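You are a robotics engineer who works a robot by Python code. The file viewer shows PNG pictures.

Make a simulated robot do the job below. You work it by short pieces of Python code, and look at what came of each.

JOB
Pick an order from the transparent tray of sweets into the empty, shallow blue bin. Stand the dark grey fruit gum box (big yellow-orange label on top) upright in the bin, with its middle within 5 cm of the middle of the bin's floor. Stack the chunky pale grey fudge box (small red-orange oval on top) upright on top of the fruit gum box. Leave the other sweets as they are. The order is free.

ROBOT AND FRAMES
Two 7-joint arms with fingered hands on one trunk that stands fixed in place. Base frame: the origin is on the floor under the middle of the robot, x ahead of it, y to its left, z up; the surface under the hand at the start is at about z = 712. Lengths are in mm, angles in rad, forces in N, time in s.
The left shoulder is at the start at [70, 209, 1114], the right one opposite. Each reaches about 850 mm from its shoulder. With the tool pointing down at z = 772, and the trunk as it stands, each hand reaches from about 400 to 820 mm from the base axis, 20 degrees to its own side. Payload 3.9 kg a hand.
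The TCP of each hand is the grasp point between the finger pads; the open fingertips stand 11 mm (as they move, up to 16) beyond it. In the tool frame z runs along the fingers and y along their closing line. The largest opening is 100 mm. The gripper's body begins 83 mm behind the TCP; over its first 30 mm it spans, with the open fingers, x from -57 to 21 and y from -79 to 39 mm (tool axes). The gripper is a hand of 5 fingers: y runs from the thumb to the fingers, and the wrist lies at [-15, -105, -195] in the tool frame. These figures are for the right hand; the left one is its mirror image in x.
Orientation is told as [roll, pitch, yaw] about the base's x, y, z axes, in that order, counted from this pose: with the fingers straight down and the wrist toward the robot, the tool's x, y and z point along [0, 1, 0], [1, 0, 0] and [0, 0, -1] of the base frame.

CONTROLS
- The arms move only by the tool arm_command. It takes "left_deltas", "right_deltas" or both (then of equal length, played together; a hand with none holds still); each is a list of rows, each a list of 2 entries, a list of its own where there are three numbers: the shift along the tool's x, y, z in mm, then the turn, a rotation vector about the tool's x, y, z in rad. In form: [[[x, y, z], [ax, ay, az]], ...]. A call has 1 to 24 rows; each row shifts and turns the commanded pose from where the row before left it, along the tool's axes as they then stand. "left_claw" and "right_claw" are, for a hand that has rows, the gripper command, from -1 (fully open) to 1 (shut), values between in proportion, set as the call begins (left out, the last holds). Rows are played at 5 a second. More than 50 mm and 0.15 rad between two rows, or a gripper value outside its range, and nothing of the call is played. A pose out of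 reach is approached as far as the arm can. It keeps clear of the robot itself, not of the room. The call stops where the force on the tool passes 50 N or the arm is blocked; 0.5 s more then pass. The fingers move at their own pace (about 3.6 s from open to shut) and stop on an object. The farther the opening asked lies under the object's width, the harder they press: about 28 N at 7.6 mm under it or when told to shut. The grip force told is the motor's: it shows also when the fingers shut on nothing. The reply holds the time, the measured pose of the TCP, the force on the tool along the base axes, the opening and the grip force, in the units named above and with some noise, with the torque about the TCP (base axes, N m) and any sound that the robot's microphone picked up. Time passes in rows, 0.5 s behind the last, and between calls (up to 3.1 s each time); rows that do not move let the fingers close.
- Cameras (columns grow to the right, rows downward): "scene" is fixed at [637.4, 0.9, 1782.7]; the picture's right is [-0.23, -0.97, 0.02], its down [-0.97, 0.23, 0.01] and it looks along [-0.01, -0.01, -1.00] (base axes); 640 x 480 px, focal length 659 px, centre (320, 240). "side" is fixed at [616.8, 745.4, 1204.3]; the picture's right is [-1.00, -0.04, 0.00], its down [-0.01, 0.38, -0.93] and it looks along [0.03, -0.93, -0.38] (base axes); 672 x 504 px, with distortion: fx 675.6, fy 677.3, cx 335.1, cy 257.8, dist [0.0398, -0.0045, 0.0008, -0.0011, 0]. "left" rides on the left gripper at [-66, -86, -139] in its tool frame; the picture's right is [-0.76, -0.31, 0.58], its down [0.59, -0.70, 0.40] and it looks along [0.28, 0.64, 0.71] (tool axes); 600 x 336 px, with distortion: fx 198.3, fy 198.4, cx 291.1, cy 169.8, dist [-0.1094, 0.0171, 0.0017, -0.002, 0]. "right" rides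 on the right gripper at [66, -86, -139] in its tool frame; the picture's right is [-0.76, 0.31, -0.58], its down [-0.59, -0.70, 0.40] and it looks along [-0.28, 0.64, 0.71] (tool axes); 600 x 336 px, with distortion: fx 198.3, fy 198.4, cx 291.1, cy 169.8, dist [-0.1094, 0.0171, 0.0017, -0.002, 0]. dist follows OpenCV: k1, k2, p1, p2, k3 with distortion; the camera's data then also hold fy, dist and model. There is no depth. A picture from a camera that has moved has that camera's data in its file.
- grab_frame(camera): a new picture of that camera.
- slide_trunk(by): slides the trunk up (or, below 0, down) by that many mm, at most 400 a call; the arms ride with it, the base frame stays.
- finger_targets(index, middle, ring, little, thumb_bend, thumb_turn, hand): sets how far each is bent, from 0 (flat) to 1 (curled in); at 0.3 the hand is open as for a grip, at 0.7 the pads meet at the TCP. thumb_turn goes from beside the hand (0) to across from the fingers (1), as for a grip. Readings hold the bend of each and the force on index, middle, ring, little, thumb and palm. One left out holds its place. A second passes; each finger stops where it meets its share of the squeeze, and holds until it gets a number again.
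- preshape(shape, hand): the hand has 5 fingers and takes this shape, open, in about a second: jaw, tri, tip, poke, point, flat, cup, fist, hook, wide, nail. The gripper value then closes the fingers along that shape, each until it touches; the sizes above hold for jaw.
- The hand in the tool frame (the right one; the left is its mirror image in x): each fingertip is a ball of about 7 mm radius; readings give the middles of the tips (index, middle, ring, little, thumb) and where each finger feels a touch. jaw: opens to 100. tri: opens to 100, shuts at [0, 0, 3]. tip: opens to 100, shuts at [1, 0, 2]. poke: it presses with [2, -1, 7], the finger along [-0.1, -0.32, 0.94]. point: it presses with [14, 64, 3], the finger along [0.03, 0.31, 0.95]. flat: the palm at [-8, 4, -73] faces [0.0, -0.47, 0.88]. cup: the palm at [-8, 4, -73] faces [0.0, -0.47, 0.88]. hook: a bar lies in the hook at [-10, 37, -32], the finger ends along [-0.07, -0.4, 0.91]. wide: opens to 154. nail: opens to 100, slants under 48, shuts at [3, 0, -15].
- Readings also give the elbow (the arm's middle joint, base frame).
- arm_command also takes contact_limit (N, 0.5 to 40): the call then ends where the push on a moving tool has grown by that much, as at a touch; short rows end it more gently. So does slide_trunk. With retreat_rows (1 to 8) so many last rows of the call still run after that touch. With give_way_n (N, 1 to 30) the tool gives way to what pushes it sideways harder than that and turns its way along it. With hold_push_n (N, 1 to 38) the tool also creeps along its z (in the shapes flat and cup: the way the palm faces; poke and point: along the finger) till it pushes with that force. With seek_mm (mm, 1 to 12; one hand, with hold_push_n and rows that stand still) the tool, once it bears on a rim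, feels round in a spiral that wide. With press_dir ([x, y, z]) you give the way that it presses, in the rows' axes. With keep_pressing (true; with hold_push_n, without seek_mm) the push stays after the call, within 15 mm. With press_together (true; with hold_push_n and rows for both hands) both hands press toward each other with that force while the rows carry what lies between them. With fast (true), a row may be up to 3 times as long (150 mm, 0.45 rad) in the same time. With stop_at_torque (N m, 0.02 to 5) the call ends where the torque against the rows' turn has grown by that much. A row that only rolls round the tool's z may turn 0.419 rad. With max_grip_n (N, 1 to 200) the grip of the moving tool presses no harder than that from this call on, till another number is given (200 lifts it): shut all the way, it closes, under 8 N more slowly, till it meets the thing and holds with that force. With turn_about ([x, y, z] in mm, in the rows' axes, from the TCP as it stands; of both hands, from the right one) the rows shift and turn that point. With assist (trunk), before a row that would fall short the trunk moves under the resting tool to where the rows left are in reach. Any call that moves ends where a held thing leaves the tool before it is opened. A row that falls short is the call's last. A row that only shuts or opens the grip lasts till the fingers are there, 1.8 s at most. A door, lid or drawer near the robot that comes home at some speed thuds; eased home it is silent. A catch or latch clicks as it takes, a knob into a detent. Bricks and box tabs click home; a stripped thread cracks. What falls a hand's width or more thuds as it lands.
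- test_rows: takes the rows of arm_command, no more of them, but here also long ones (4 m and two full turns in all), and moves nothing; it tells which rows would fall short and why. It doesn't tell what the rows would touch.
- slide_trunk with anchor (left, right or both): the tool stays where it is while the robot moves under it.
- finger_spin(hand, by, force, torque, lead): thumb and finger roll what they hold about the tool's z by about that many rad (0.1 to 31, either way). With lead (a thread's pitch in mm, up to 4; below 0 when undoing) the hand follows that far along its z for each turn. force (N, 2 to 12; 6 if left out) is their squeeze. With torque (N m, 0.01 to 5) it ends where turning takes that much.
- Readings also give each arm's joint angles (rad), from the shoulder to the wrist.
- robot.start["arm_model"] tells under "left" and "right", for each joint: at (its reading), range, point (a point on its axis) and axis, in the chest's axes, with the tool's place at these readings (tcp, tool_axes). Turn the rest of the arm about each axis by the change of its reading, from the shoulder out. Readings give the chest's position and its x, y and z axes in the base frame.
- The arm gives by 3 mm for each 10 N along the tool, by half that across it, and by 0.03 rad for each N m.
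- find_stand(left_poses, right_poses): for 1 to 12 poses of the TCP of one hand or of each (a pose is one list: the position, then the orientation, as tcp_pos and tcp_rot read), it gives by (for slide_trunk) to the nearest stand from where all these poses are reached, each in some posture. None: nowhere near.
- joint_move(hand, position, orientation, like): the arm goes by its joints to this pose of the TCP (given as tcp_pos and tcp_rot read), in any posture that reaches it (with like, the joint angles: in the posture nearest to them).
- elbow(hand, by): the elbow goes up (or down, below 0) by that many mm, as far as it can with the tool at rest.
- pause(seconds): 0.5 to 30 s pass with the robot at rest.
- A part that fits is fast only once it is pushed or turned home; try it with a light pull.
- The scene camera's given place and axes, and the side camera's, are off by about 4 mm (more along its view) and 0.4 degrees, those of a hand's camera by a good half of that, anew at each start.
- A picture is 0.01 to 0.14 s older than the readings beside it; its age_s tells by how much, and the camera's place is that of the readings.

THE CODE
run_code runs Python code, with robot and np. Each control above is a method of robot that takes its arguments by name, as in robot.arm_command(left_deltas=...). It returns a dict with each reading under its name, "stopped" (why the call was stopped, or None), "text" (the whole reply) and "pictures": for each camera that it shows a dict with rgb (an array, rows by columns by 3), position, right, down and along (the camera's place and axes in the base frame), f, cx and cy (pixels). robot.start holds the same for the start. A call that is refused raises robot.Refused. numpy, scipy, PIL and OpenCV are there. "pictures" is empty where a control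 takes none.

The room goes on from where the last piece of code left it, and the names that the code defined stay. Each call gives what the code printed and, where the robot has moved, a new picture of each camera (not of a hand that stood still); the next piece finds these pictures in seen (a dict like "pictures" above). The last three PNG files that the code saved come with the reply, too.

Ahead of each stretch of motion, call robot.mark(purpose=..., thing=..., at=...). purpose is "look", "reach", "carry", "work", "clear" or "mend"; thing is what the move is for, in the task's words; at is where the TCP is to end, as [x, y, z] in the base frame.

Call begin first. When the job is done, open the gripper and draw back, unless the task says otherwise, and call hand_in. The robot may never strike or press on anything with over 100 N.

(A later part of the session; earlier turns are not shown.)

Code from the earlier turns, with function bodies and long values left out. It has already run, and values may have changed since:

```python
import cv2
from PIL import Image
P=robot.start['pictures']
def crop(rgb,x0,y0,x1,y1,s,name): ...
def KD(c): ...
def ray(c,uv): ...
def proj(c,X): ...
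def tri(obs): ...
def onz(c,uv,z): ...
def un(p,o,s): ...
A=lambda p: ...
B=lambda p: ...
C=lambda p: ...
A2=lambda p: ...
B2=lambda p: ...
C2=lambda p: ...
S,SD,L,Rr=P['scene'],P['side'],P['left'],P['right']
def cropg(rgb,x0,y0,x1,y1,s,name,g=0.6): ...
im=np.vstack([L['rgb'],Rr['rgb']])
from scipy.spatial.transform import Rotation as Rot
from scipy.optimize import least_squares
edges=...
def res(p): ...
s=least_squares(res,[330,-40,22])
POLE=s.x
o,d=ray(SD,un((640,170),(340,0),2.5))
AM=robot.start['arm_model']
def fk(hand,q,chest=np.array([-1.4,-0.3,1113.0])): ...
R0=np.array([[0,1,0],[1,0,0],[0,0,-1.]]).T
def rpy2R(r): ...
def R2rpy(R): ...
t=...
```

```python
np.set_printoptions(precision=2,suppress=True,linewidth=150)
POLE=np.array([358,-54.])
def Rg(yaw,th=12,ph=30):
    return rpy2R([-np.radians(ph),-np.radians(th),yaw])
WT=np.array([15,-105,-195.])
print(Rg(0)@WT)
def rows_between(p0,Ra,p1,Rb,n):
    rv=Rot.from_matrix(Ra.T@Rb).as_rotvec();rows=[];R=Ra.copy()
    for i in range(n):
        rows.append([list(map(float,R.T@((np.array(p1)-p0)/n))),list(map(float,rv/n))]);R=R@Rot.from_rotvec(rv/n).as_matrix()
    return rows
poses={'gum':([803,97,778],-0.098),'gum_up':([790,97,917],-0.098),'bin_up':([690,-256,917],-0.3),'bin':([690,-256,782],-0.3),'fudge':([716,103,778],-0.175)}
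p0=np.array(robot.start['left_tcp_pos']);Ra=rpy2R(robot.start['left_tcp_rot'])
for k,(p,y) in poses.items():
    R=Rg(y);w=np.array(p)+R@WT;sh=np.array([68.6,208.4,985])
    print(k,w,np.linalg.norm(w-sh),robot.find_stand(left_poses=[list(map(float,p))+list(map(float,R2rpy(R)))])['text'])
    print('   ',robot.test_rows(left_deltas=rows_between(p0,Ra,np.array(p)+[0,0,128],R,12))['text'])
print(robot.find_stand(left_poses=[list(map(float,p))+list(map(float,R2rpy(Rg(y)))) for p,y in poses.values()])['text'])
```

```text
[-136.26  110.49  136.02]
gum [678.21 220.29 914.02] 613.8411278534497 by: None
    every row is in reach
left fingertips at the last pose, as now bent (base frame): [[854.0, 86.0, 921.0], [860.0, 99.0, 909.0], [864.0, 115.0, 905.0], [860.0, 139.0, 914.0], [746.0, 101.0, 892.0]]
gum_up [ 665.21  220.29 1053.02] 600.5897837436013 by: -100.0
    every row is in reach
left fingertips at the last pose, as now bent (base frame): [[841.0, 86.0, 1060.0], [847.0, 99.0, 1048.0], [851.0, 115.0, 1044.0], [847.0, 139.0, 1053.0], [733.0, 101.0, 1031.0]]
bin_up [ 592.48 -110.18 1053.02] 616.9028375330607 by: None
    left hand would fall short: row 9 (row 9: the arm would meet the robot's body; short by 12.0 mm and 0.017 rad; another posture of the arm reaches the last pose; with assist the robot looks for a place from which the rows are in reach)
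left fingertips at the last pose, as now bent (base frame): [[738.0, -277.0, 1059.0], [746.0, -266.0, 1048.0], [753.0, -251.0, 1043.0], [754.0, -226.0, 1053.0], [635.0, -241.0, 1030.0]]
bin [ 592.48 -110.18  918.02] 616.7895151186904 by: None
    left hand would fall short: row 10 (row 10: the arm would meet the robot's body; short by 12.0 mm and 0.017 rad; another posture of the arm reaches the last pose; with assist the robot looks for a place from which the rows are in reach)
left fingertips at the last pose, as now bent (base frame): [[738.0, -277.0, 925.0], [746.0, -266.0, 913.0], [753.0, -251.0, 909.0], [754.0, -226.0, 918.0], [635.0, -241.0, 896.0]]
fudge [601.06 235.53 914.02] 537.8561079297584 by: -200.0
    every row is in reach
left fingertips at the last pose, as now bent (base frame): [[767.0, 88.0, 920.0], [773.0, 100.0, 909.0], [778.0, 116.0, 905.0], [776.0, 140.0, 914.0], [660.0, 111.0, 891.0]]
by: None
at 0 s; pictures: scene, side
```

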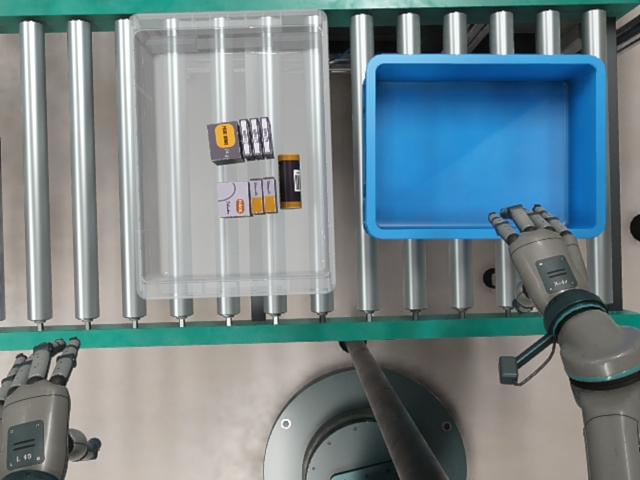

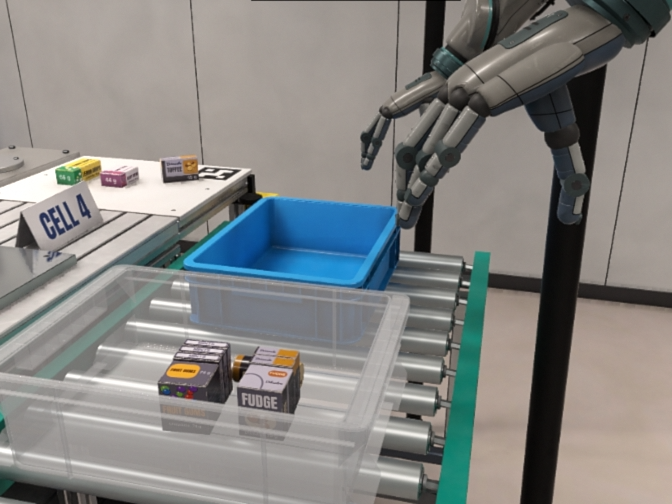

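```python
pr0=np.array(robot.start['right_tcp_pos']);Rr0=rpy2R(robot.start['right_tcp_rot'])
Z=[[0,0,0],[0,0,0]]
def ik(hand,p,R,q0,chest,elb=None):
    m=AM[hand];lo,hi=np.array(m['range']).T
    def f(q):
        t,Rq,pts=fk(hand,q,chest)
        r=list(t-p)+list(300*Rot.from_matrix(Rq@R.T).as_rotvec())
        r+=list(0.3*(q-q0)) if elb is None else list(0.01*(pts[3]-elb))
        return r
    s=least_squares(f,np.clip(q0,lo+1e-3,hi-1e-3),bounds=(lo,hi));return s.x,np.linalg.norm(s.fun[:6])
def segd(a,b,c):
    a,b=a[:2],b[:2];t=np.clip((c-a)@(b-a)/((b-a)@(b-a)),0,1);return np.linalg.norm(a+t*(b-a)-c)
def poled(pts): return min(segd(pts[1],pts[3],POLE),segd(pts[3],pts[4],POLE),segd(pts[4],pts[5],POLE))
ch=np.array([-1.4,-0.3,985])
for th,ph in [(12,30),(10,30),(10,25),(12,22)]:
  for tgt in ([690,-256],[692,-265]):
    rows=[];p=p0;R=Ra
    for pp,y,n in [([803,97,778],-0.098,5),([795,97,917],-0.098,3),(tgt+[917],-0.2,8),(tgt+[782],-0.2,3)]:
        pp=np.array(pp)+[0,0,128.];rows+=rows_between(p,R,pp,Rg(y,th,ph),n);p=pp;R=Rg(y,th,ph)
    rr=rows_between(pr0,Rr0,pr0+[-60,-170,80],Rr0,5)+[Z]*(len(rows)-5)
    print(th,ph,tgt,robot.test_rows(left_deltas=rows,right_deltas=rr)['text'].split('\n')[0])
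    for e in ([300,400,1000],[300,0,1300]):
        q,err=ik('left',np.array(tgt+[782.]),Rg(-0.2,th,ph),np.array([1.6,-0.1,-1.3,0.8,1,-0.6,-0.7]),ch,np.array(e))
        t,_,pts=fk('left',q,ch);print('    ',q,round(err,1),pts[3],round(np.linalg.norm(pts[5]-pts[1])),round(poled(pts)))
```

```text
12 30 [690, -256] left hand would fall short: row 14 (row 14: the arm would meet the robot's body; short by 22.0 mm and 0.0 rad; another posture of the arm reaches the last pose; with assist the robot looks for a place from which the rows are in reach)
     [ 1.5  -0.21  1.44  0.67 -1.71 -0.56  1.17] 0.1 [342.8  118.41 960.51] 610 128
     [ 1.8  -0.4   0.57  0.67 -0.53 -0.23  0.78] 0.1 [ 326.5    81.17 1019.4 ] 610 95
12 30 [692, -265] left hand would fall short: row 14 (row 14: the arm would meet the robot's body; short by 34.0 mm and 0.017 rad; another posture of the arm reaches the last pose; with assist the robot looks for a place from which the rows are in reach)
     [ 1.49 -0.28  1.44  0.57 -1.65 -0.55  1.09] 0.1 [336.35 101.08 959.05] 617 116
     [ 1.72 -0.4   0.69  0.57 -0.72 -0.31  0.86] 0.1 [ 326.95   78.51 1001.22] 617 94
10 30 [690, -256] left hand would fall short: row 14 (row 14: the arm would meet the robot's body; short by 31.0 mm and 0.017 rad; another posture of the arm reaches the last pose; with assist the robot looks for a place from which the rows are in reach)
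     [ 1.5  -0.24  1.44  0.61 -1.6  -0.59  1.09] 0.1 [340.25 110.68 961.74] 614 125
     [ 1.77 -0.4   0.6   0.61 -0.48 -0.31  0.74] 0.1 [ 326.96   80.4  1012.39] 614 96
10 30 [692, -265] left hand would fall short: row 14 (row 14: the arm would meet the robot's body; short by 33.0 mm and 0.017 rad; another posture of the arm reaches the last pose; with assist the robot looks for a place from which the rows are in reach)
     [ 1.49 -0.32  1.44  0.49 -1.53 -0.59  1.  ] 0.1 [332.21  91.05 960.1 ] 621 111
     [ 1.68 -0.4   0.78  0.49 -0.73 -0.4   0.83] 0.1 [326.47  76.67 990.81] 621 95
10 25 [690, -256] left hand would fall short: row 13 (row 13: the arm would meet the robot's body; short by 29.0 mm and 0.0 rad; another posture of the arm reaches the last pose; with assist the robot looks for a place from which the rows are in reach)
     [ 1.51 -0.29  1.45  0.56 -1.65 -0.68  1.11] 0.1 [335.2   97.07 964.75] 617 112
     [ 1.73 -0.4   0.74  0.56 -0.84 -0.44  0.97] 0.1 [ 326.14   77.39 1004.87] 617 92
10 25 [692, -265] left hand would fall short: row 13 (row 13: the arm would meet the robot's body; short by 23.0 mm and 0.0 rad; another posture of the arm reaches the last pose; with assist the robot looks for a place from which the rows are in reach)
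     [ 1.5  -0.38  1.45  0.41 -1.57 -0.66  1.01] 0.1 [324.23  74.05 962.93] 624 94
     [ 1.58 -0.4   1.13  0.41 -1.23 -0.58  0.99] 0.2 [323.44  71.13 975.17] 624 90
12 22 [690, -256] left hand would fall short: row 13 (row 13: the arm would meet the robot's body; short by 44.0 mm and 0.017 rad; another posture of the arm reaches the last pose; with assist the robot looks for a place from which the rows are in reach)
     [ 1.51 -0.29  1.45  0.59 -1.77 -0.7   1.2 ] 0.1 [335.38  97.44 965.04] 615 108
     [ 1.74 -0.4   0.77  0.59 -1.06 -0.45  1.13] 0.1 [ 325.59   76.88 1008.27] 615 88
12 22 [692, -265] left hand would fall short: row 12 (row 12: the arm would meet the robot's body; short by 9.0 mm and 0.0 rad; another posture of the arm reaches the last pose; with assist the robot looks for a place from which the rows are in reach)
     [ 1.5  -0.37  1.45  0.46 -1.71 -0.68  1.11] 0.1 [325.6   76.61 963.44] 622 93
     [ 1.61 -0.4   1.08  0.46 -1.33 -0.58  1.11] 0.2 [323.93  71.75 980.82] 622 87
at 0 s; pictures: scene, side
```

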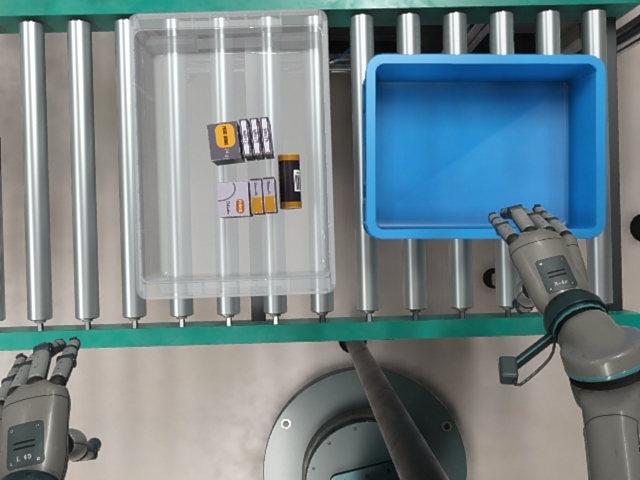

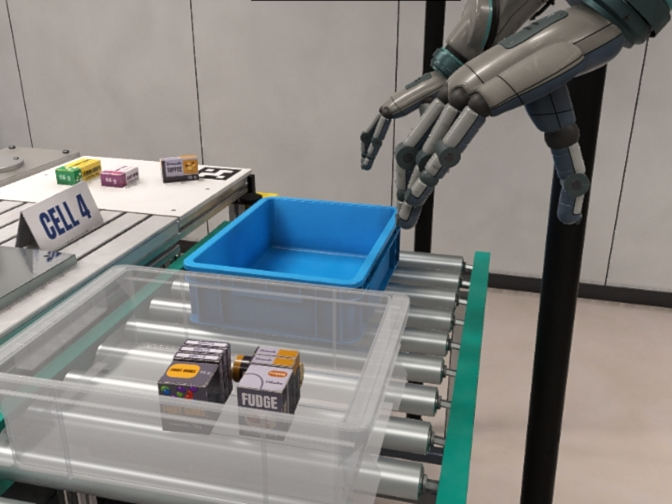

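```python
import re
sh0=np.array([68.6,208.4,1113])
def first_short(txt):
    m=re.search(r'row (\d+): ([^;]*); short by ([\d.]+)',txt)
    return None if not m else (int(m[1]),m[2],float(m[3]))
for reach in (560,590,610):
  for dz in (-60,60,200):
    R=Rg(-0.15);rh=np.sqrt(reach**2-dz**2)
    al=np.radians(np.arange(-6,-45,-2.));tc=[sh0+[rh*np.cos(a),rh*np.sin(a),dz]-R@WT for a in al]
    rows=rows_between(p0,Ra,tc[0],R,4)
    for a,b in zip(tc[:-1],tc[1:]): rows+=rows_between(a,R,b,R,1)
    rr=rows_between(pr0,Rr0,pr0+[-60,-170,80],Rr0,4)+[Z]*(len(rows)-4)
    t=robot.test_rows(left_deltas=rows,right_deltas=rr)['text'];fs=first_short(t)
    print(reach,dz,fs,fs and np.degrees(al[max(0,fs[0]-4)]),t.split('\n')[0][-170:])
```

```text
560 -60 None None every row is in reach
560 60 (13, "the arm would meet the robot's body", 10.0) -24.000000000000004  body; short by 10.0 mm and 0.0 rad; the last pose is in reach with the trunk moved by -50.0 mm; with assist the robot looks for a place from which the rows are in reach)
560 200 (14, "the arm would meet the robot's body", 15.0) -26.0 he robot's body; short by 15.0 mm and 0.0 rad; another posture of the arm reaches the last pose; with assist the robot looks for a place from which the rows are in reach)
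590 -60 (15, "the arm would meet the robot's body", 20.0) -28.0 pose from here; it does with the tool turned by [-0.122, -0.436, 0.262] rad about the base axes; with assist the robot looks for a place from which the rows are in reach)
590 60 (12, "the arm would meet the robot's body", 6.0) -22.0  pose from here; it does with the tool turned by [-0.506, 0.07, -0.105] rad about the base axes; with assist the robot looks for a place from which the rows are in reach)
590 200 (11, "the arm would meet the robot's body", 20.0) -20.0 s body; short by 20.0 mm and 0.0 rad; the last pose is in reach with the trunk moved by 50.0 mm; with assist the robot looks for a place from which the rows are in reach)
610 -60 (14, "the arm would meet the robot's body", 21.0) -26.0 he robot's body; short by 21.0 mm and 0.0 rad; no clear posture reaches the last pose from here; with assist the robot looks for a place from which the rows are in reach)
610 60 (12, "the arm would meet the robot's body", 17.0) -22.0  pose from here; it does with the tool turned by [-0.506, 0.07, -0.105] rad about the base axes; with assist the robot looks for a place from which the rows are in reach)
610 200 (10, "the arm would meet the robot's body", 7.0) -18.0 's body; short by 7.0 mm and 0.0 rad; the last pose is in reach with the trunk moved by 50.0 mm; with assist the robot looks for a place from which the rows are in reach)
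at 0 s; pictures: scene, side
```

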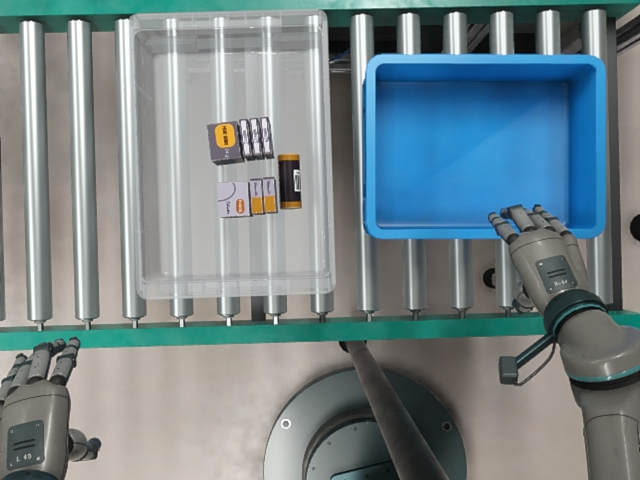

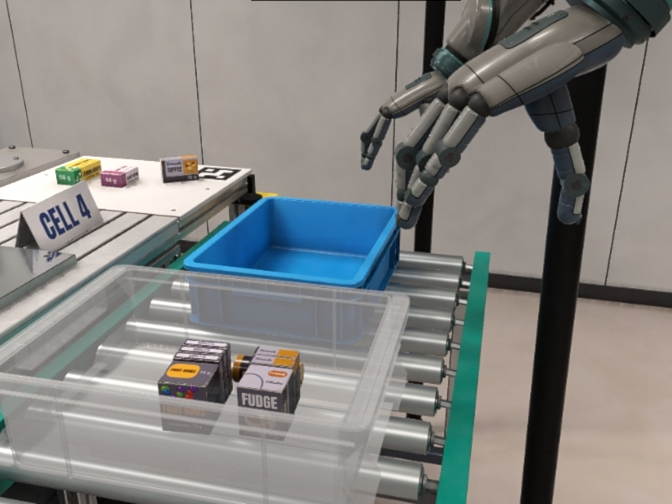

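```python
ch0=np.array([-1.4,-0.3,1113.])
qs=np.array(robot.start['left_joint angles'])
pre=np.array([795,97,1030.]);Rpre=Rg(-0.098)
for q0 in ([1.6,0.3,1.3,0.8,-1.7,-0.6,1.3],[1.6,0.3,1.3,0.8,1.3,0.6,-1.7]):
  for e in ([340,500,1150],[340,500,1300]):
    q,err=ik('left',pre,Rpre,np.array(q0),ch0,np.array(e));print(q,err)
    for s in np.linspace(0,1,6):
        t,R,pts=fk('left',qs+s*(q-qs),ch0);print('   ',t.round(),R2rpy(R),pts[3].round(),round(poled(pts)))
```

```text
[ 1.68  0.42  1.52  0.75 -0.93 -0.82  0.41] 0.04178200658157512
    [ 526.  284. 1054.] [ 0. -0. -0.] [ 147.  156. 1387.] 279
    [558. 142. 977.] [-0.03  0.2  -0.41] [ 217.  182. 1360.] 237
    [575.  11. 955.] [-0.14  0.18 -0.7 ] [ 274.  208. 1317.] 210
    [617. -67. 989.] [-0.23  0.01 -0.76] [ 315.  235. 1263.] 219
    [ 702.  -46. 1037.] [-0.35 -0.18 -0.54] [ 338.  266. 1202.] 277
    [ 795.   97. 1030.] [-0.52 -0.21 -0.1 ] [ 342.  299. 1141.] 340
[ 1.87  0.37  1.01  0.75 -0.39 -0.68  0.2 ] 0.04900419893580364
    [ 526.  284. 1054.] [ 0. -0. -0.] [ 147.  156. 1387.] 279
    [ 577.  179. 1004.] [-0.03  0.12 -0.28] [ 208.  182. 1366.] 251
    [617.  78. 982.] [-0.12  0.1  -0.48] [ 260.  207. 1331.] 240
    [662.  12. 994.] [-0.23 -0.01 -0.53] [ 300.  233. 1286.] 253
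    [ 725.   11. 1022.] [-0.36 -0.14 -0.4 ] [ 327.  260. 1234.] 292
    [ 795.   97. 1030.] [-0.52 -0.21 -0.1 ] [ 339.  288. 1179.] 334
[ 1.63  0.48  1.63  0.87  1.57  0.81 -3.  ] 11.619054732727859
    [ 526.  284. 1054.] [ 0. -0. -0.] [ 147.  156. 1387.] 279
    [620. 124. 997.] [ 0.04 -0.13 -0.42] [ 219.  184. 1359.] 236
    [666. -23. 995.] [ 0.01 -0.33 -0.59] [ 278.  213. 1313.] 205
    [ 709.  -81. 1037.] [-0.12 -0.46 -0.48] [ 318.  244. 1256.] 210
    [ 760.  -30. 1061.] [-0.31 -0.41 -0.25] [ 338.  277. 1194.] 270
    [ 788.   94. 1030.] [-0.52 -0.22 -0.07] [ 337.  314. 1131.] 350
[ 1.63  0.48  1.62  0.87  1.57  0.81 -3.  ] 11.619274111126757
    [ 526.  284. 1054.] [ 0. -0. -0.] [ 147.  156. 1387.] 279
    [620. 124. 997.] [ 0.04 -0.13 -0.42] [ 219.  184. 1359.] 237
    [667. -22. 995.] [ 0.01 -0.33 -0.59] [ 278.  213. 1314.] 205
    [ 709.  -80. 1037.] [-0.12 -0.46 -0.48] [ 318.  244. 1257.] 210
    [ 760.  -29. 1061.] [-0.31 -0.41 -0.25] [ 338.  277. 1194.] 270
    [ 788.   94. 1030.] [-0.52 -0.22 -0.07] [ 337.  314. 1132.] 350
at 0 s; pictures: none, as the robot has not moved
```

```python
def show(r,h='left'):
    print('stopped:',r['stopped'],'t',r.get('time'))
    for k in ('tcp_pos','tcp_rot','contact_force','torque','opening','grip_force','bend','finger forces','fingertips','joint angles','elbow'):
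        print(' ',k,r.get(h+'_'+k))
    print('  chest',r.get('chest position'))
pre=np.array([785,105,1056.])
robot.mark(purpose='reach',thing='dark grey fruit gum box',at=[803,97,778])
r=robot.preshape(shape='tri',hand='left');print(r['text'])
n=8
r=robot.arm_command(left_deltas=rows_between(p0,Ra,pre,Rpre,n),left_claw=-0.36,right_deltas=rows_between(pr0,Rr0,pr0+[-60,-170,90],Rr0,n))
print(r['text'])
```

```text
time: 0.9
left_tcp_pos: [528.2, 284.5, 1055.8]
left_tcp_rot: [0.0, 0.0, 0.0]
left_contact_force: [0.2, -1.5, 1.2]
left_torque: [0.0, 0.02, 0.02]
left_opening: 99.7
left_grip_force: 0.1
left_shape: tri
left_bend: [0.31, 0.3, 0.9, 0.91, 0.29, 0.98]
left_finger forces: [0.0, 0.0, 0.0, 0.0, 0.0, 0.0]
left_fingertips: [[-7.7, 54.9, 0.5], [9.2, 57.5, 3.2], [23.5, -16.3, -34.7], [35.3, -13.8, -41.2], [0.6, -58.4, 2.9]]
left_joint angles: [2.96, -0.222, -0.389, 2.007, 1.063, -0.654, -0.761]
left_elbow: [148.6, 154.5, 1388.3]
right_tcp_pos: [550.0, -237.9, 951.5]
right_tcp_rot: [-0.001, -0.002, -0.001]
right_contact_force: [0.7, 0.2, 0.1]
right_torque: [0.0, 0.0, 0.0]
right_opening: 99.8
right_grip_force: 0.1
right_shape: jaw
right_bend: [0.3, 0.3, 0.3, 0.3, 0.3, 0.98]
right_finger forces: [0.0, 0.1, 0.1, 0.0, 0.1, 0.0]
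right_fingertips: [[5.4, 54.8, 0.2], [-11.1, 57.3, 3.9], [-28.3, 58.2, -0.1], [-43.0, 53.1, -20.5], [0.2, -58.2, 3.1]]
right_joint angles: [2.723, -0.297, -0.281, 2.046, -1.806, 0.452, 1.707]
right_elbow: [207.5, -131.9, 1355.9]
trunk travel left (down, up): [-756.0, 84.0]
chest position: [-1.4, -0.3, 1113.0]
chest axes: [[1.0, 0.0, 0.0], [0.0, 1.0, 0.0], [0.0, 0.0, 1.0]]
time: 3.0
left_tcp_pos: [784.2, 104.5, 1056.8]
left_tcp_rot: [-0.522, -0.209, -0.106]
left_contact_force: [0.8, 0.5, 0.8]
left_torque: [0.0, 0.04, -0.02]
left_opening: 68.4
left_grip_force: 0.0
left_shape: tri
left_bend: [0.43, 0.43, 0.93, 0.96, 0.43, 0.99]
left_finger forces: [0.0, 0.0, 0.0, 0.0, 0.1, 0.0]
left_fingertips: [[-7.2, 39.8, 4.1], [9.7, 40.8, 4.5], [23.9, -17.0, -39.6], [32.0, -16.2, -48.5], [-0.1, -41.5, 2.5]]
left_joint angles: [2.162, -0.01, -0.094, 0.855, 1.251, -0.798, -0.41]
left_elbow: [327.6, 208.5, 1252.9]
right_tcp_pos: [490.8, -410.1, 1039.7]
right_tcp_rot: [-0.001, -0.002, 0.001]
right_contact_force: [0.2, 0.1, 0.0]
right_torque: [0.01, -0.01, 0.03]
right_opening: 99.8
right_grip_force: 0.1
right_shape: jaw
right_bend: [0.3, 0.3, 0.3, 0.3, 0.3, 0.98]
right_finger forces: [0.0, 0.0, 0.0, 0.0, 0.1, 0.0]
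right_fingertips: [[5.4, 54.8, 0.2], [-11.1, 57.3, 3.9], [-28.3, 58.2, -0.1], [-43.0, 53.1, -20.5], [0.2, -58.2, 3.1]]
right_joint angles: [2.813, -0.12, -0.747, 1.958, -2.262, 0.876, 1.536]
right_elbow: [184.4, -196.5, 1381.1]
left joints allow a turn about the tool's z of: [0.524, -1.047]
right joints allow a turn about the tool's z of: [0.175, -1.222]
trunk travel left (down, up): [-756.0, 84.0]
chest position: [-1.0, -0.6, 1113.2]
chest axes: [[1.0, 0.0001, -0.0004], [-0.0001, 1.0, 0.0003], [0.0004, -0.0003, 1.0]]
at 3 s; pictures: scene, right, left, side
```

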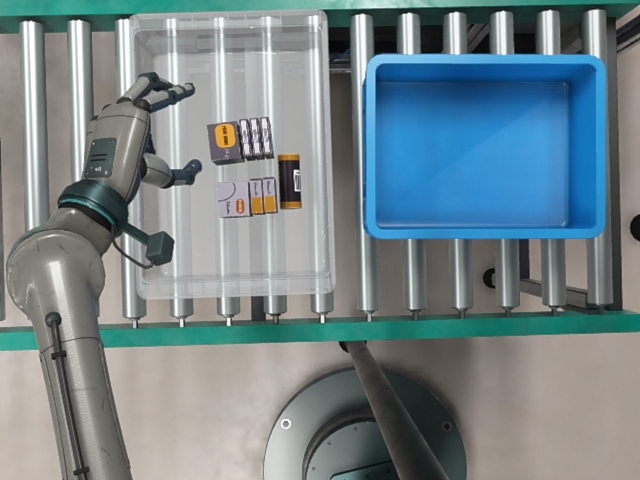

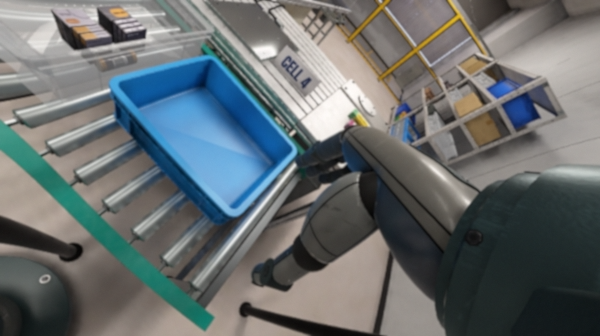

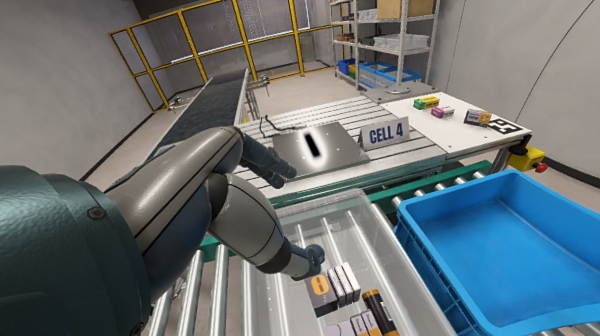

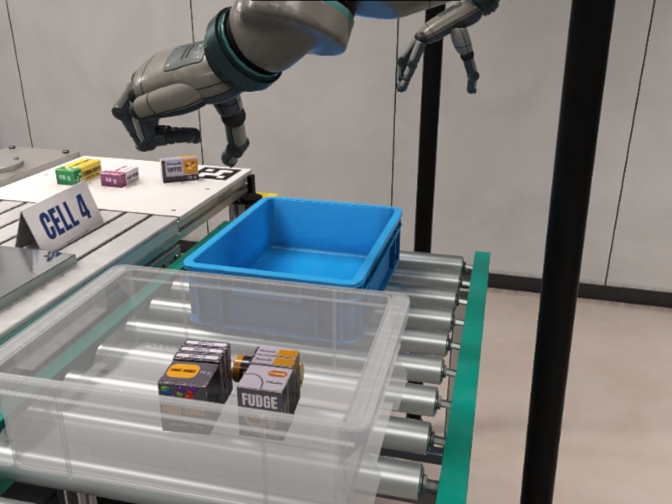

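```python
def pose(r,h='left'): return np.array(r[h+'_tcp_pos']),rpy2R(r[h+'_tcp_rot'])
def tips(r,h='left'):
    p,R=pose(r,h);return p+np.array(r[h+'_fingertips'])@R.T
def over(c,box,s,name,pts=(),lines=(),g=0.7):
    x0,y0,x1,y1=box
    im=cv2.resize(c['rgb'][y0:y1,x0:x1],None,fx=s,fy=s,interpolation=cv2.INTER_CUBIC)
    im=np.ascontiguousarray((255*(im/255.)**g).astype(np.uint8))
    for X in pts:
        u=(proj(c,X)[0]-[x0,y0])*s;cv2.circle(im,tuple(int(round(a)) for a in u),4,(255,0,0),-1)
    for a,b in lines:
        u=(proj(c,np.array([a,b]))-[x0,y0])*s;cv2.line(im,tuple(int(round(v)) for v in u[0]),tuple(int(round(v)) for v in u[1]),(0,255,0),1,cv2.LINE_AA)
    Image.fromarray(im).save(name)
P1=dict(seen);r1=r
T=tips(r);print(T)
over(seen['side'],(100,60,280,180),6,'a.png',T)
over(seen['scene'],(110,60,230,210),7,'b.png',T)
over(seen['left'],(230,130,410,336),5,'c.png',T)
qs=np.array(r['left_joint angles'])
ch=np.array([-1.,-0.6,985])
for e in ([340,500,1000],[340,500,1100]):
    q,err=ik('left',np.array([800,99,860.]),Rpre,np.array([1.6,0.3,1.3,0.8,-1.0,-0.6,0.5]),ch,np.array(e));print(q,err)
    for s in np.linspace(0,1,6):
        t,R,pts=fk('left',qs+s*(q-qs),ch);print('   ',t.round(),R2rpy(R),pts[3].round(),round(poled(pts)))
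```

```text
[[ 822.03   92.14 1065.09]
 [ 826.34  106.22 1056.72]
 [ 767.32  146.99 1075.19]
 [ 768.55  158.38 1078.96]
 [ 744.13  107.42 1046.12]]
[ 1.6   0.41  1.53  0.72 -0.93 -0.76  0.33] 0.044604488947826336
    [781. 104. 927.] [-0.52 -0.21 -0.1 ] [ 325.  208. 1121.] 263
    [753.  52. 861.] [-0.54 -0.08 -0.23] [ 338.  223. 1092.] 275
    [737.  19. 833.] [-0.56 -0.03 -0.3 ] [ 346.  238. 1065.] 288
    [741.  12. 831.] [-0.55 -0.06 -0.32] [ 350.  255. 1039.] 304
    [765.  37. 843.] [-0.54 -0.13 -0.25] [ 349.  274. 1015.] 321
    [800.  99. 860.] [-0.52 -0.21 -0.1 ] [345. 296. 993.] 337
[ 1.74  0.38  1.17  0.72 -0.55 -0.65  0.19] 0.048347522283621
    [781. 104. 927.] [-0.52 -0.21 -0.1 ] [ 325.  208. 1121.] 263
    [765.  73. 876.] [-0.53 -0.11 -0.17] [ 335.  223. 1099.] 276
    [757.  53. 850.] [-0.54 -0.08 -0.22] [ 342.  239. 1077.] 291
    [761.  48. 842.] [-0.54 -0.09 -0.22] [ 346.  255. 1057.] 306
    [776.  63. 847.] [-0.53 -0.14 -0.18] [ 347.  272. 1037.] 320
    [800.  99. 860.] [-0.52 -0.21 -0.1 ] [ 345.  290. 1019.] 334
at 3 s; pictures: a.png, b.png, c.png
```

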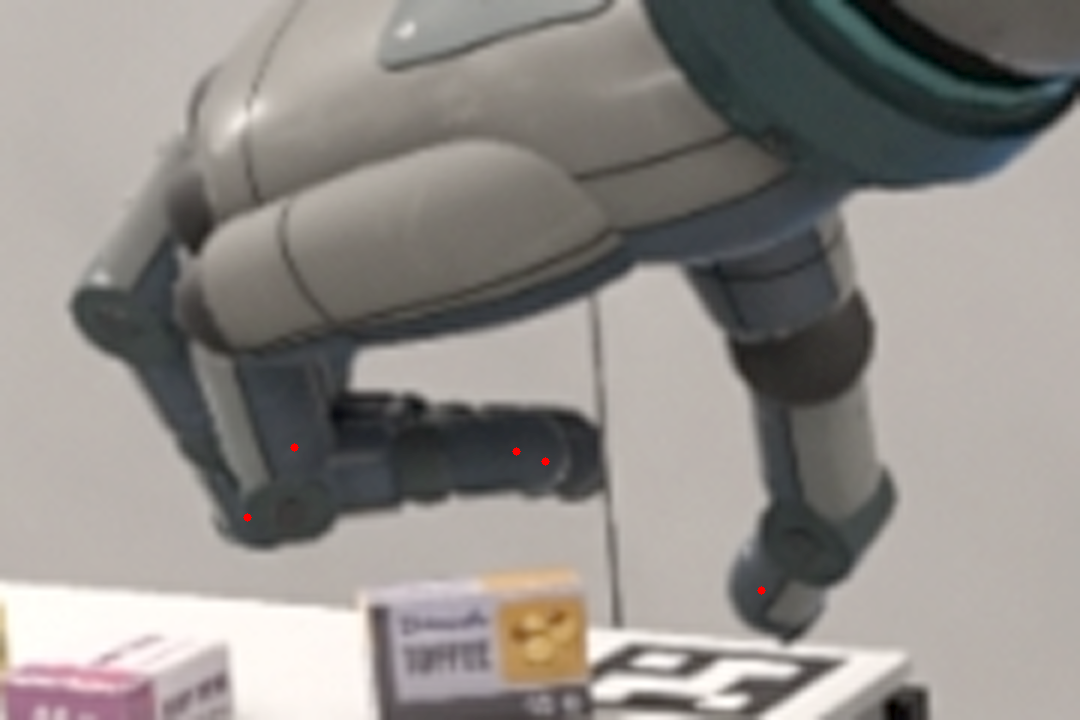

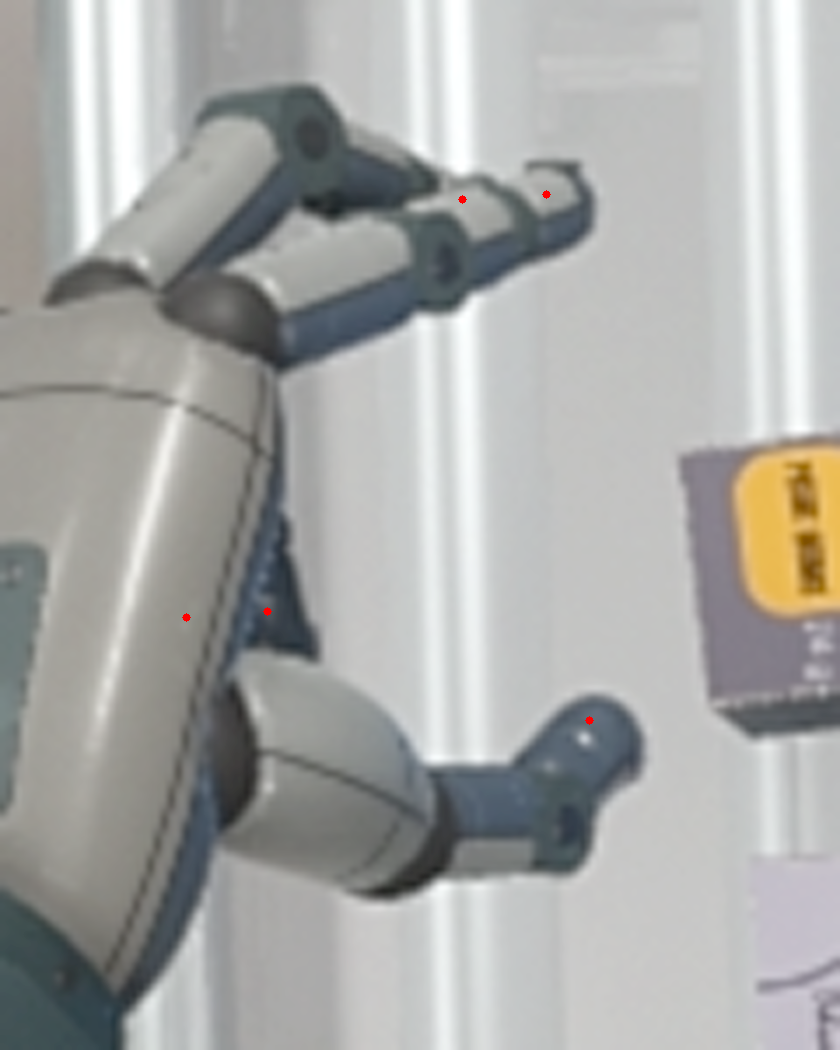

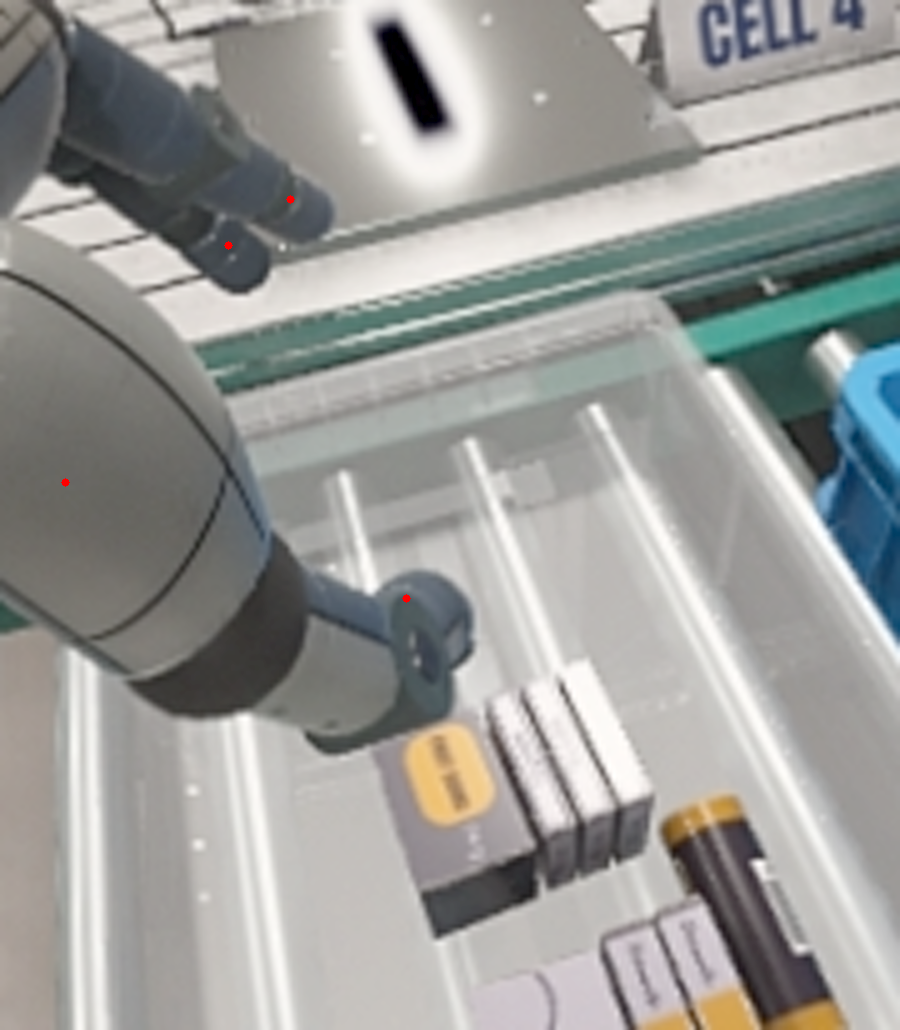

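```python
TH,PH=14,30
Rgum=Rg(-0.098,TH,PH)
ch=np.array(r['chest position'])
tgt=np.array([810,97,1005.])
q,err=ik('left',tgt,Rgum,np.array([1.7,0.3,1.1,0.8,-0.6,-0.6,0.3]),ch,np.array([340,500,1240.]));print(q,err)
path=[fk('left',qs+s*(q-qs),ch) for s in np.linspace(0,1,6)]
print([t.round() for t,_,_ in path])
assert err<1 and min(t[2] for t,_,_ in path)>930
robot.mark(purpose='reach',thing='dark grey fruit gum box',at=[812,96,780])
r=robot.joint_move(hand='left',position=list(map(float,tgt)),orientation=list(map(float,R2rpy(Rgum))),like=list(map(float,q)))
show(r)
p,R=pose(r)
rows=[]
for pp,y,n in [([815,96,780],-0.098,5),([805,96,917],-0.098,3),([720,-150,917],-0.2,6),([700,-256,880],-0.22,3),([700,-256,782],-0.22,3)]:
    pp=np.array(pp)+[0,0,143.];rows+=rows_between(p,R,pp,Rg(y,TH,PH),n);p=pp;R=Rg(y,TH,PH)
print(robot.test_rows(left_deltas=rows)['text'])
```

```text
[ 1.74  0.34  1.16  0.64 -0.48 -0.66  0.13] 0.06011459191955833
[array([ 781.,  104., 1055.]), array([ 768.,   69., 1012.]), array([763.,  48., 992.]), array([770.,  43., 988.]), array([786.,  59., 994.]), array([ 810.,   97., 1005.])]
stopped: None t 5.5
  tcp_pos [810.3, 97.0, 1004.5]
  tcp_rot [-0.523, -0.24, -0.102]
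  contact_force [-0.5, -0.4, -0.6]
  torque [-0.02, 0.03, 0.0]
  opening 68.4
  grip_force 0.0
  bend [0.43, 0.43, 0.93, 0.96, 0.43, 0.99]
  finger forces [0.0, 0.0, 0.0, 0.0, 0.0, 0.1]
  fingertips [[-7.2, 39.8, 4.1], [9.7, 40.8, 4.5], [23.9, -17.0, -39.6], [32.0, -16.2, -48.5], [-0.1, -41.5, 2.5]]
  joint angles [1.756, 0.337, 1.119, 0.646, -0.428, -0.658, 0.11]
  elbow [349.4, 279.6, 1154.4]
  chest [-1.3, -0.3, 1113.0]
every row is in reach
left fingertips at the last pose, as now bent (base frame): [[738.0, -274.0, 936.0], [743.0, -260.0, 928.0], [688.0, -212.0, 943.0], [691.0, -201.0, 946.0], [662.0, -250.0, 913.0]]
at 6 s; pictures: scene, left, side
```

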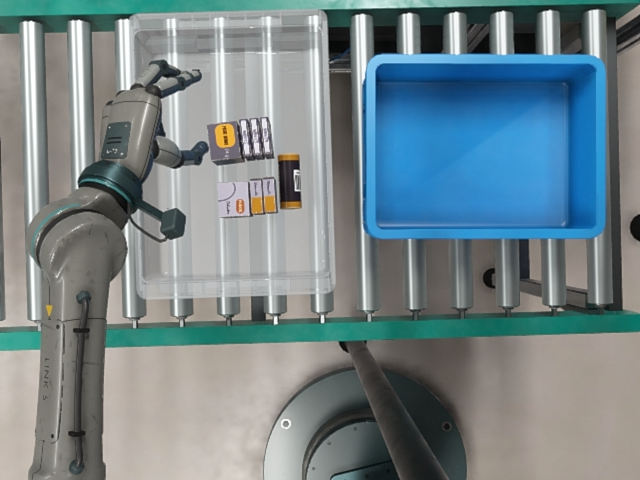

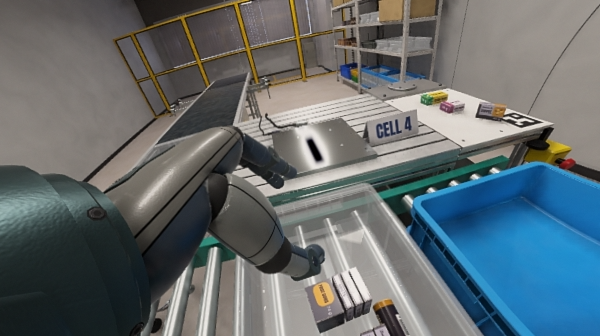

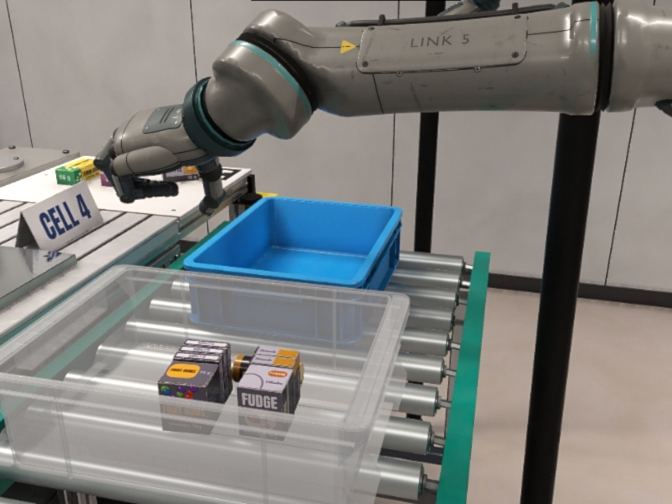

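```python
P2=dict(seen)
r=robot.slide_trunk(by=-143);show(r);print(r['right_tcp_pos'])
```

```text
stopped: None t 7.8
  tcp_pos [810.0, 96.6, 864.1]
  tcp_rot [-0.523, -0.242, -0.102]
  contact_force [0.3, 1.1, 0.3]
  torque [0.0, 0.01, 0.0]
  opening 68.4
  grip_force 0.1
  bend [0.43, 0.43, 0.93, 0.96, 0.43, 0.99]
  finger forces [0.0, 0.0, 0.1, 0.0, 0.0, 0.0]
  fingertips [[-7.2, 39.8, 4.1], [9.7, 40.8, 4.5], [23.9, -17.0, -39.6], [32.0, -16.2, -48.5], [-0.1, -41.5, 2.5]]
  joint angles [1.763, 0.335, 1.105, 0.648, -0.414, -0.656, 0.106]
  elbow [346.1, 277.9, 1011.4]
  chest [0.8, -0.2, 970.3]
[488.5, -408.9, 897.4]
at 8 s; pictures: scene, right, left, side
```

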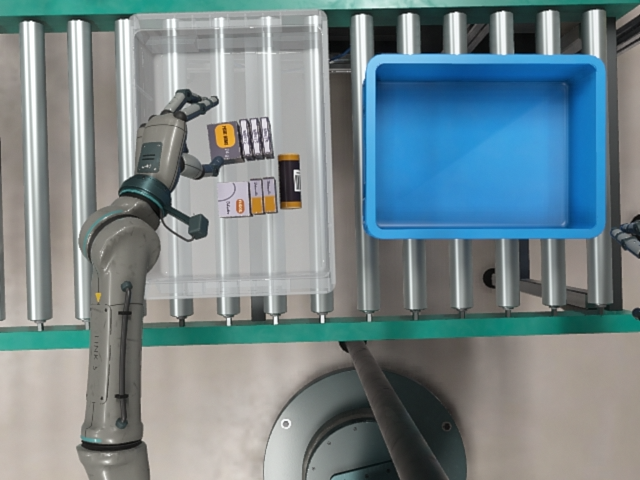

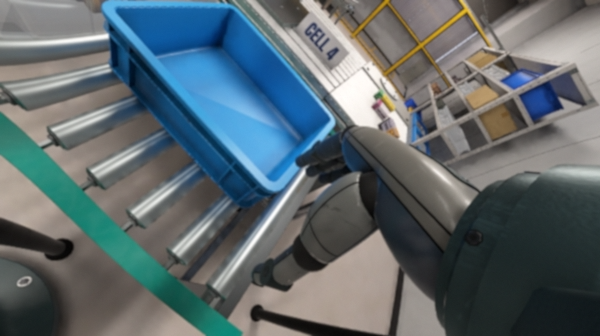

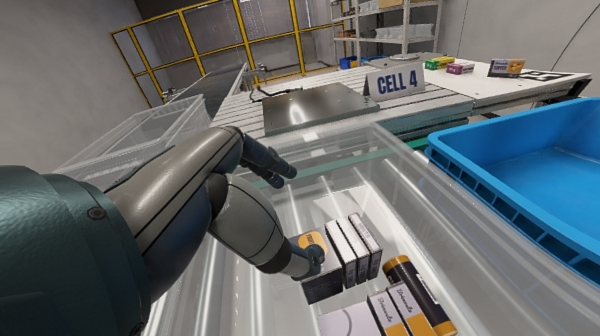

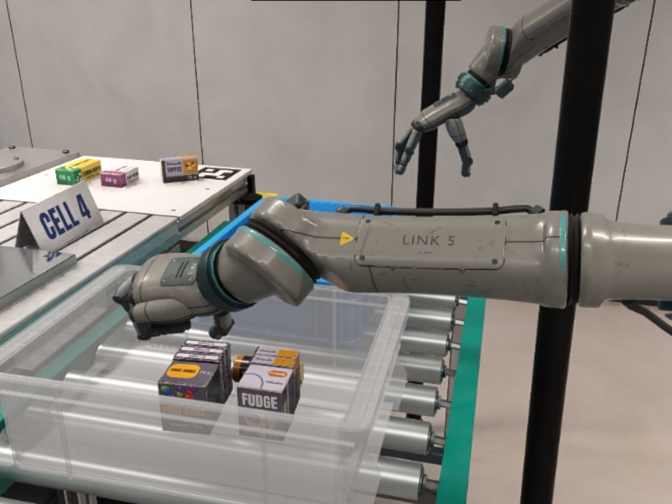

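```python
P3=dict(seen);r3=r
def boxpts(c,yaw,l,w,z0,z1):
    u=np.array([np.cos(yaw),np.sin(yaw),0]);v=np.array([-u[1],u[0],0])
    return np.array([np.array([c[0],c[1],z])+a*u*l/2+b*v*w/2 for z in (z1,z0) for a,b in((1,1),(1,-1),(-1,-1),(-1,1))])
def boxlines(X): return [(X[i],X[(i+1)%4]) for i in range(4)]+[(X[4+i],X[4+(i+1)%4]) for i in range(4)]+[(X[i],X[i+4]) for i in range(4)]
G=boxpts([802.7,93],-0.098,54.2,44.7,731,794.3);F=boxpts([715.5,99.7],-0.175,51,46.2,731,794.7)
T=tips(r);print(T)
ln=boxlines(G)+boxlines(F)
over(seen['side'],(110,280,320,450),5,'a.png',T,ln)
over(seen['scene'],(170,80,290,230),7,'b.png',T,ln)
over(seen['left'],(260,200,420,336),7,'c.png',T,ln)
```

```text
[[847.59  84.42 873.68]
 [852.12  98.48 865.39]
 [792.37 139.1  881.74]
 [793.44 150.51 885.49]
 [770.29  99.32 852.1 ]]
at 8 s; pictures: a.png, b.png, c.png
```

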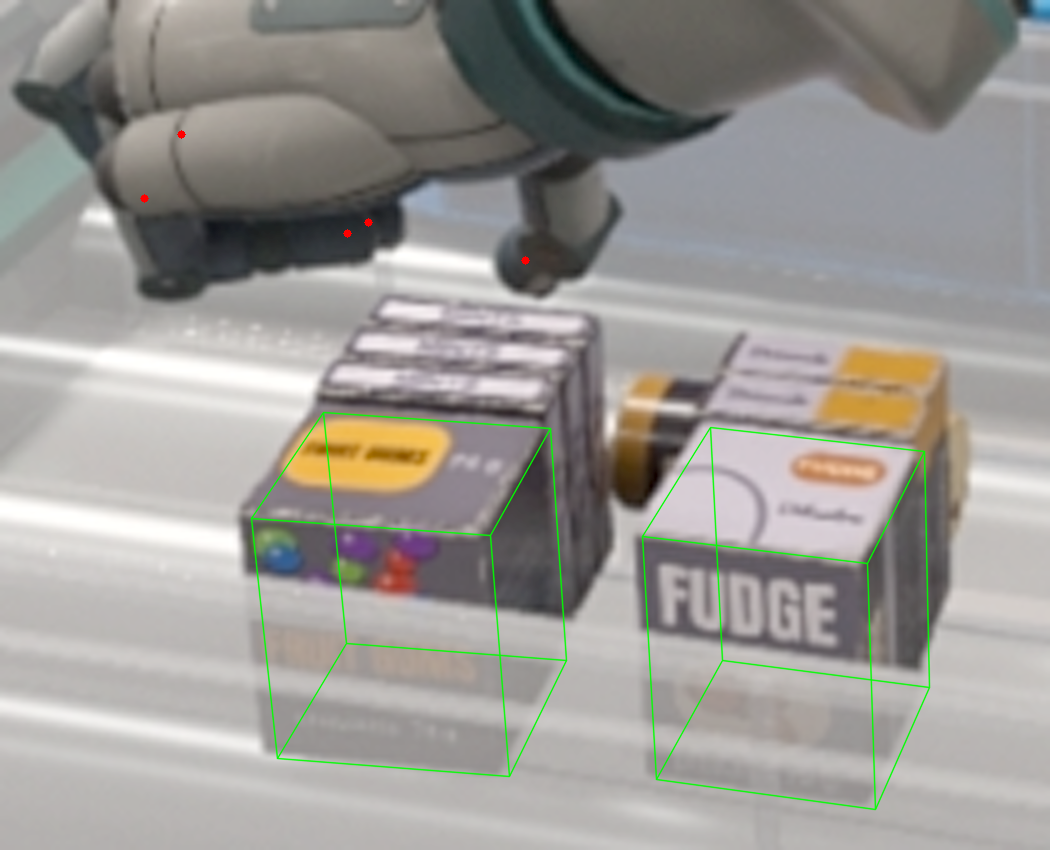

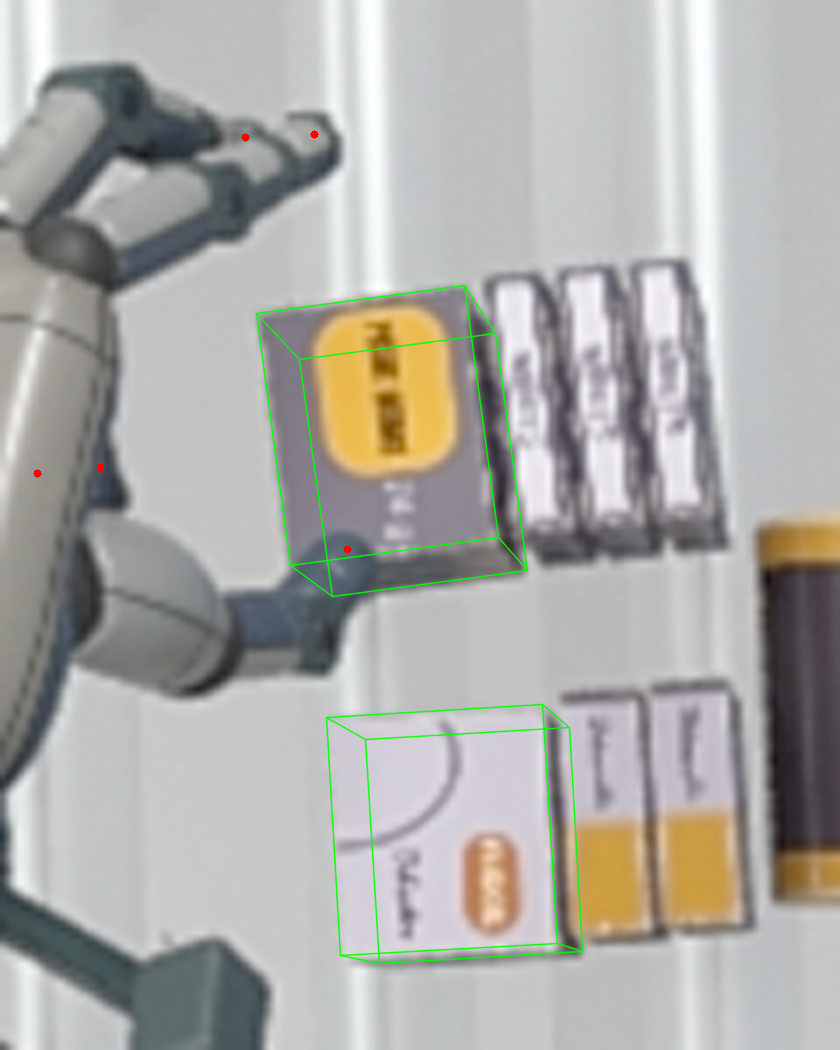

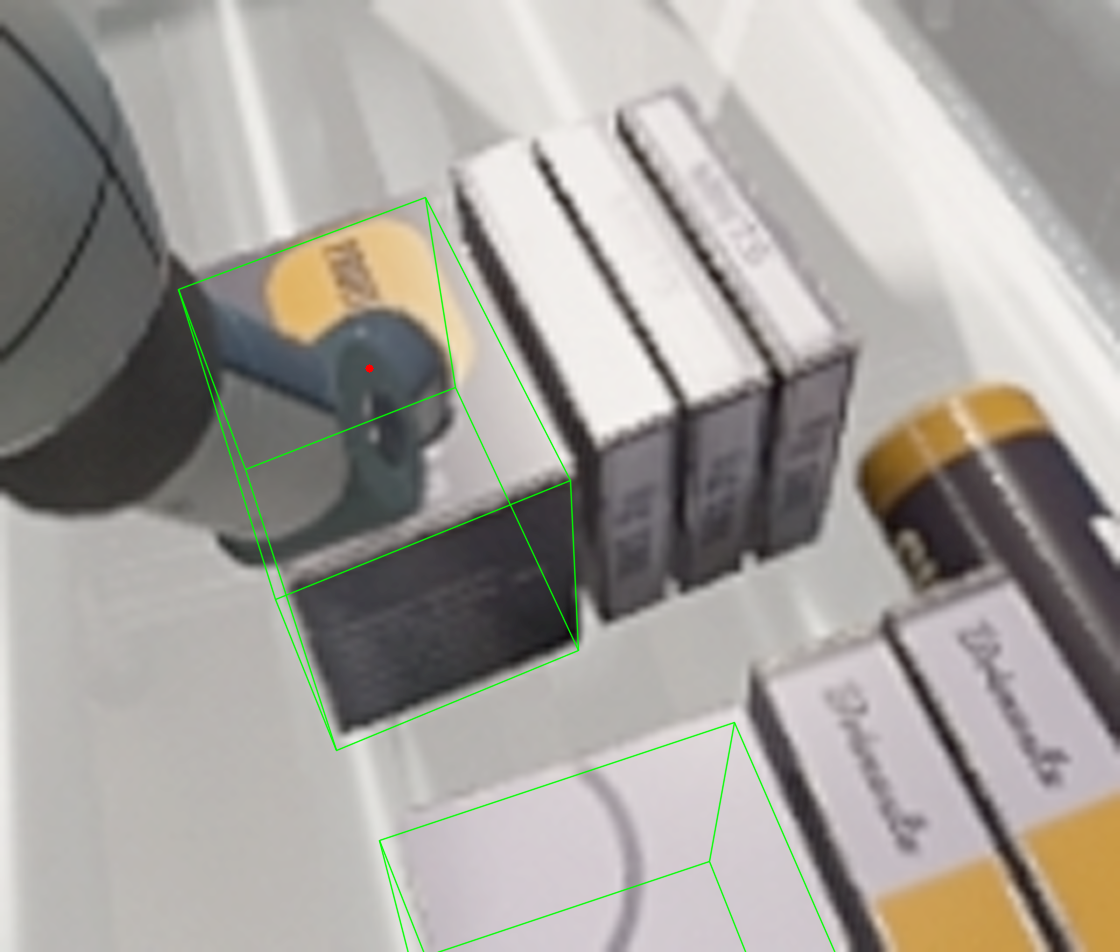

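```python
cmd=[np.array([810,97,862.]),Rgum.copy()]
def go(p,R=None,n=None,step=40,hold=0,**kw):
    global r
    p=np.array(p,float);R=cmd[1] if R is None else R
    if n is None: n=max(1,int(np.ceil(np.linalg.norm(p-cmd[0])/step)),int(np.ceil(Rot.from_matrix(cmd[1].T@R).magnitude()/0.12)))
    r=robot.arm_command(left_deltas=rows_between(cmd[0],cmd[1],p,R,n)+[Z]*hold,**kw)
    if r['stopped']: cmd[:]=pose(r);print(r['text'])
    else: cmd[:]=[p,R];show(r)
    return r
robot.mark(purpose='reach',thing='dark grey fruit gum box',at=[815,94.5,780])
go([814.7,94.5,817],n=3,left_claw=-0.64)
```

```text
stopped: None t 8.9
  tcp_pos [816.3, 93.9, 817.0]
  tcp_rot [-0.523, -0.242, -0.102]
  contact_force [0.3, 0.3, -1.5]
  torque [0.0, -0.04, 0.01]
  opening 81.7
  grip_force 0.1
  bend [0.37, 0.38, 0.93, 0.96, 0.37, 0.99]
  finger forces [0.0, 0.0, 0.0, 0.1, 0.0, 0.0]
  fingertips [[-8.5, 47.1, 2.9], [9.7, 47.5, 4.1], [23.9, -17.0, -39.6], [32.0, -16.2, -48.5], [0.4, -48.6, 2.8]]
  joint angles [1.653, 0.283, 1.147, 0.541, -0.38, -0.635, 0.0]
  elbow [356.3, 261.3, 980.9]
  chest [1.1, -0.1, 970.3]
at 9 s; pictures: scene, left, side
```

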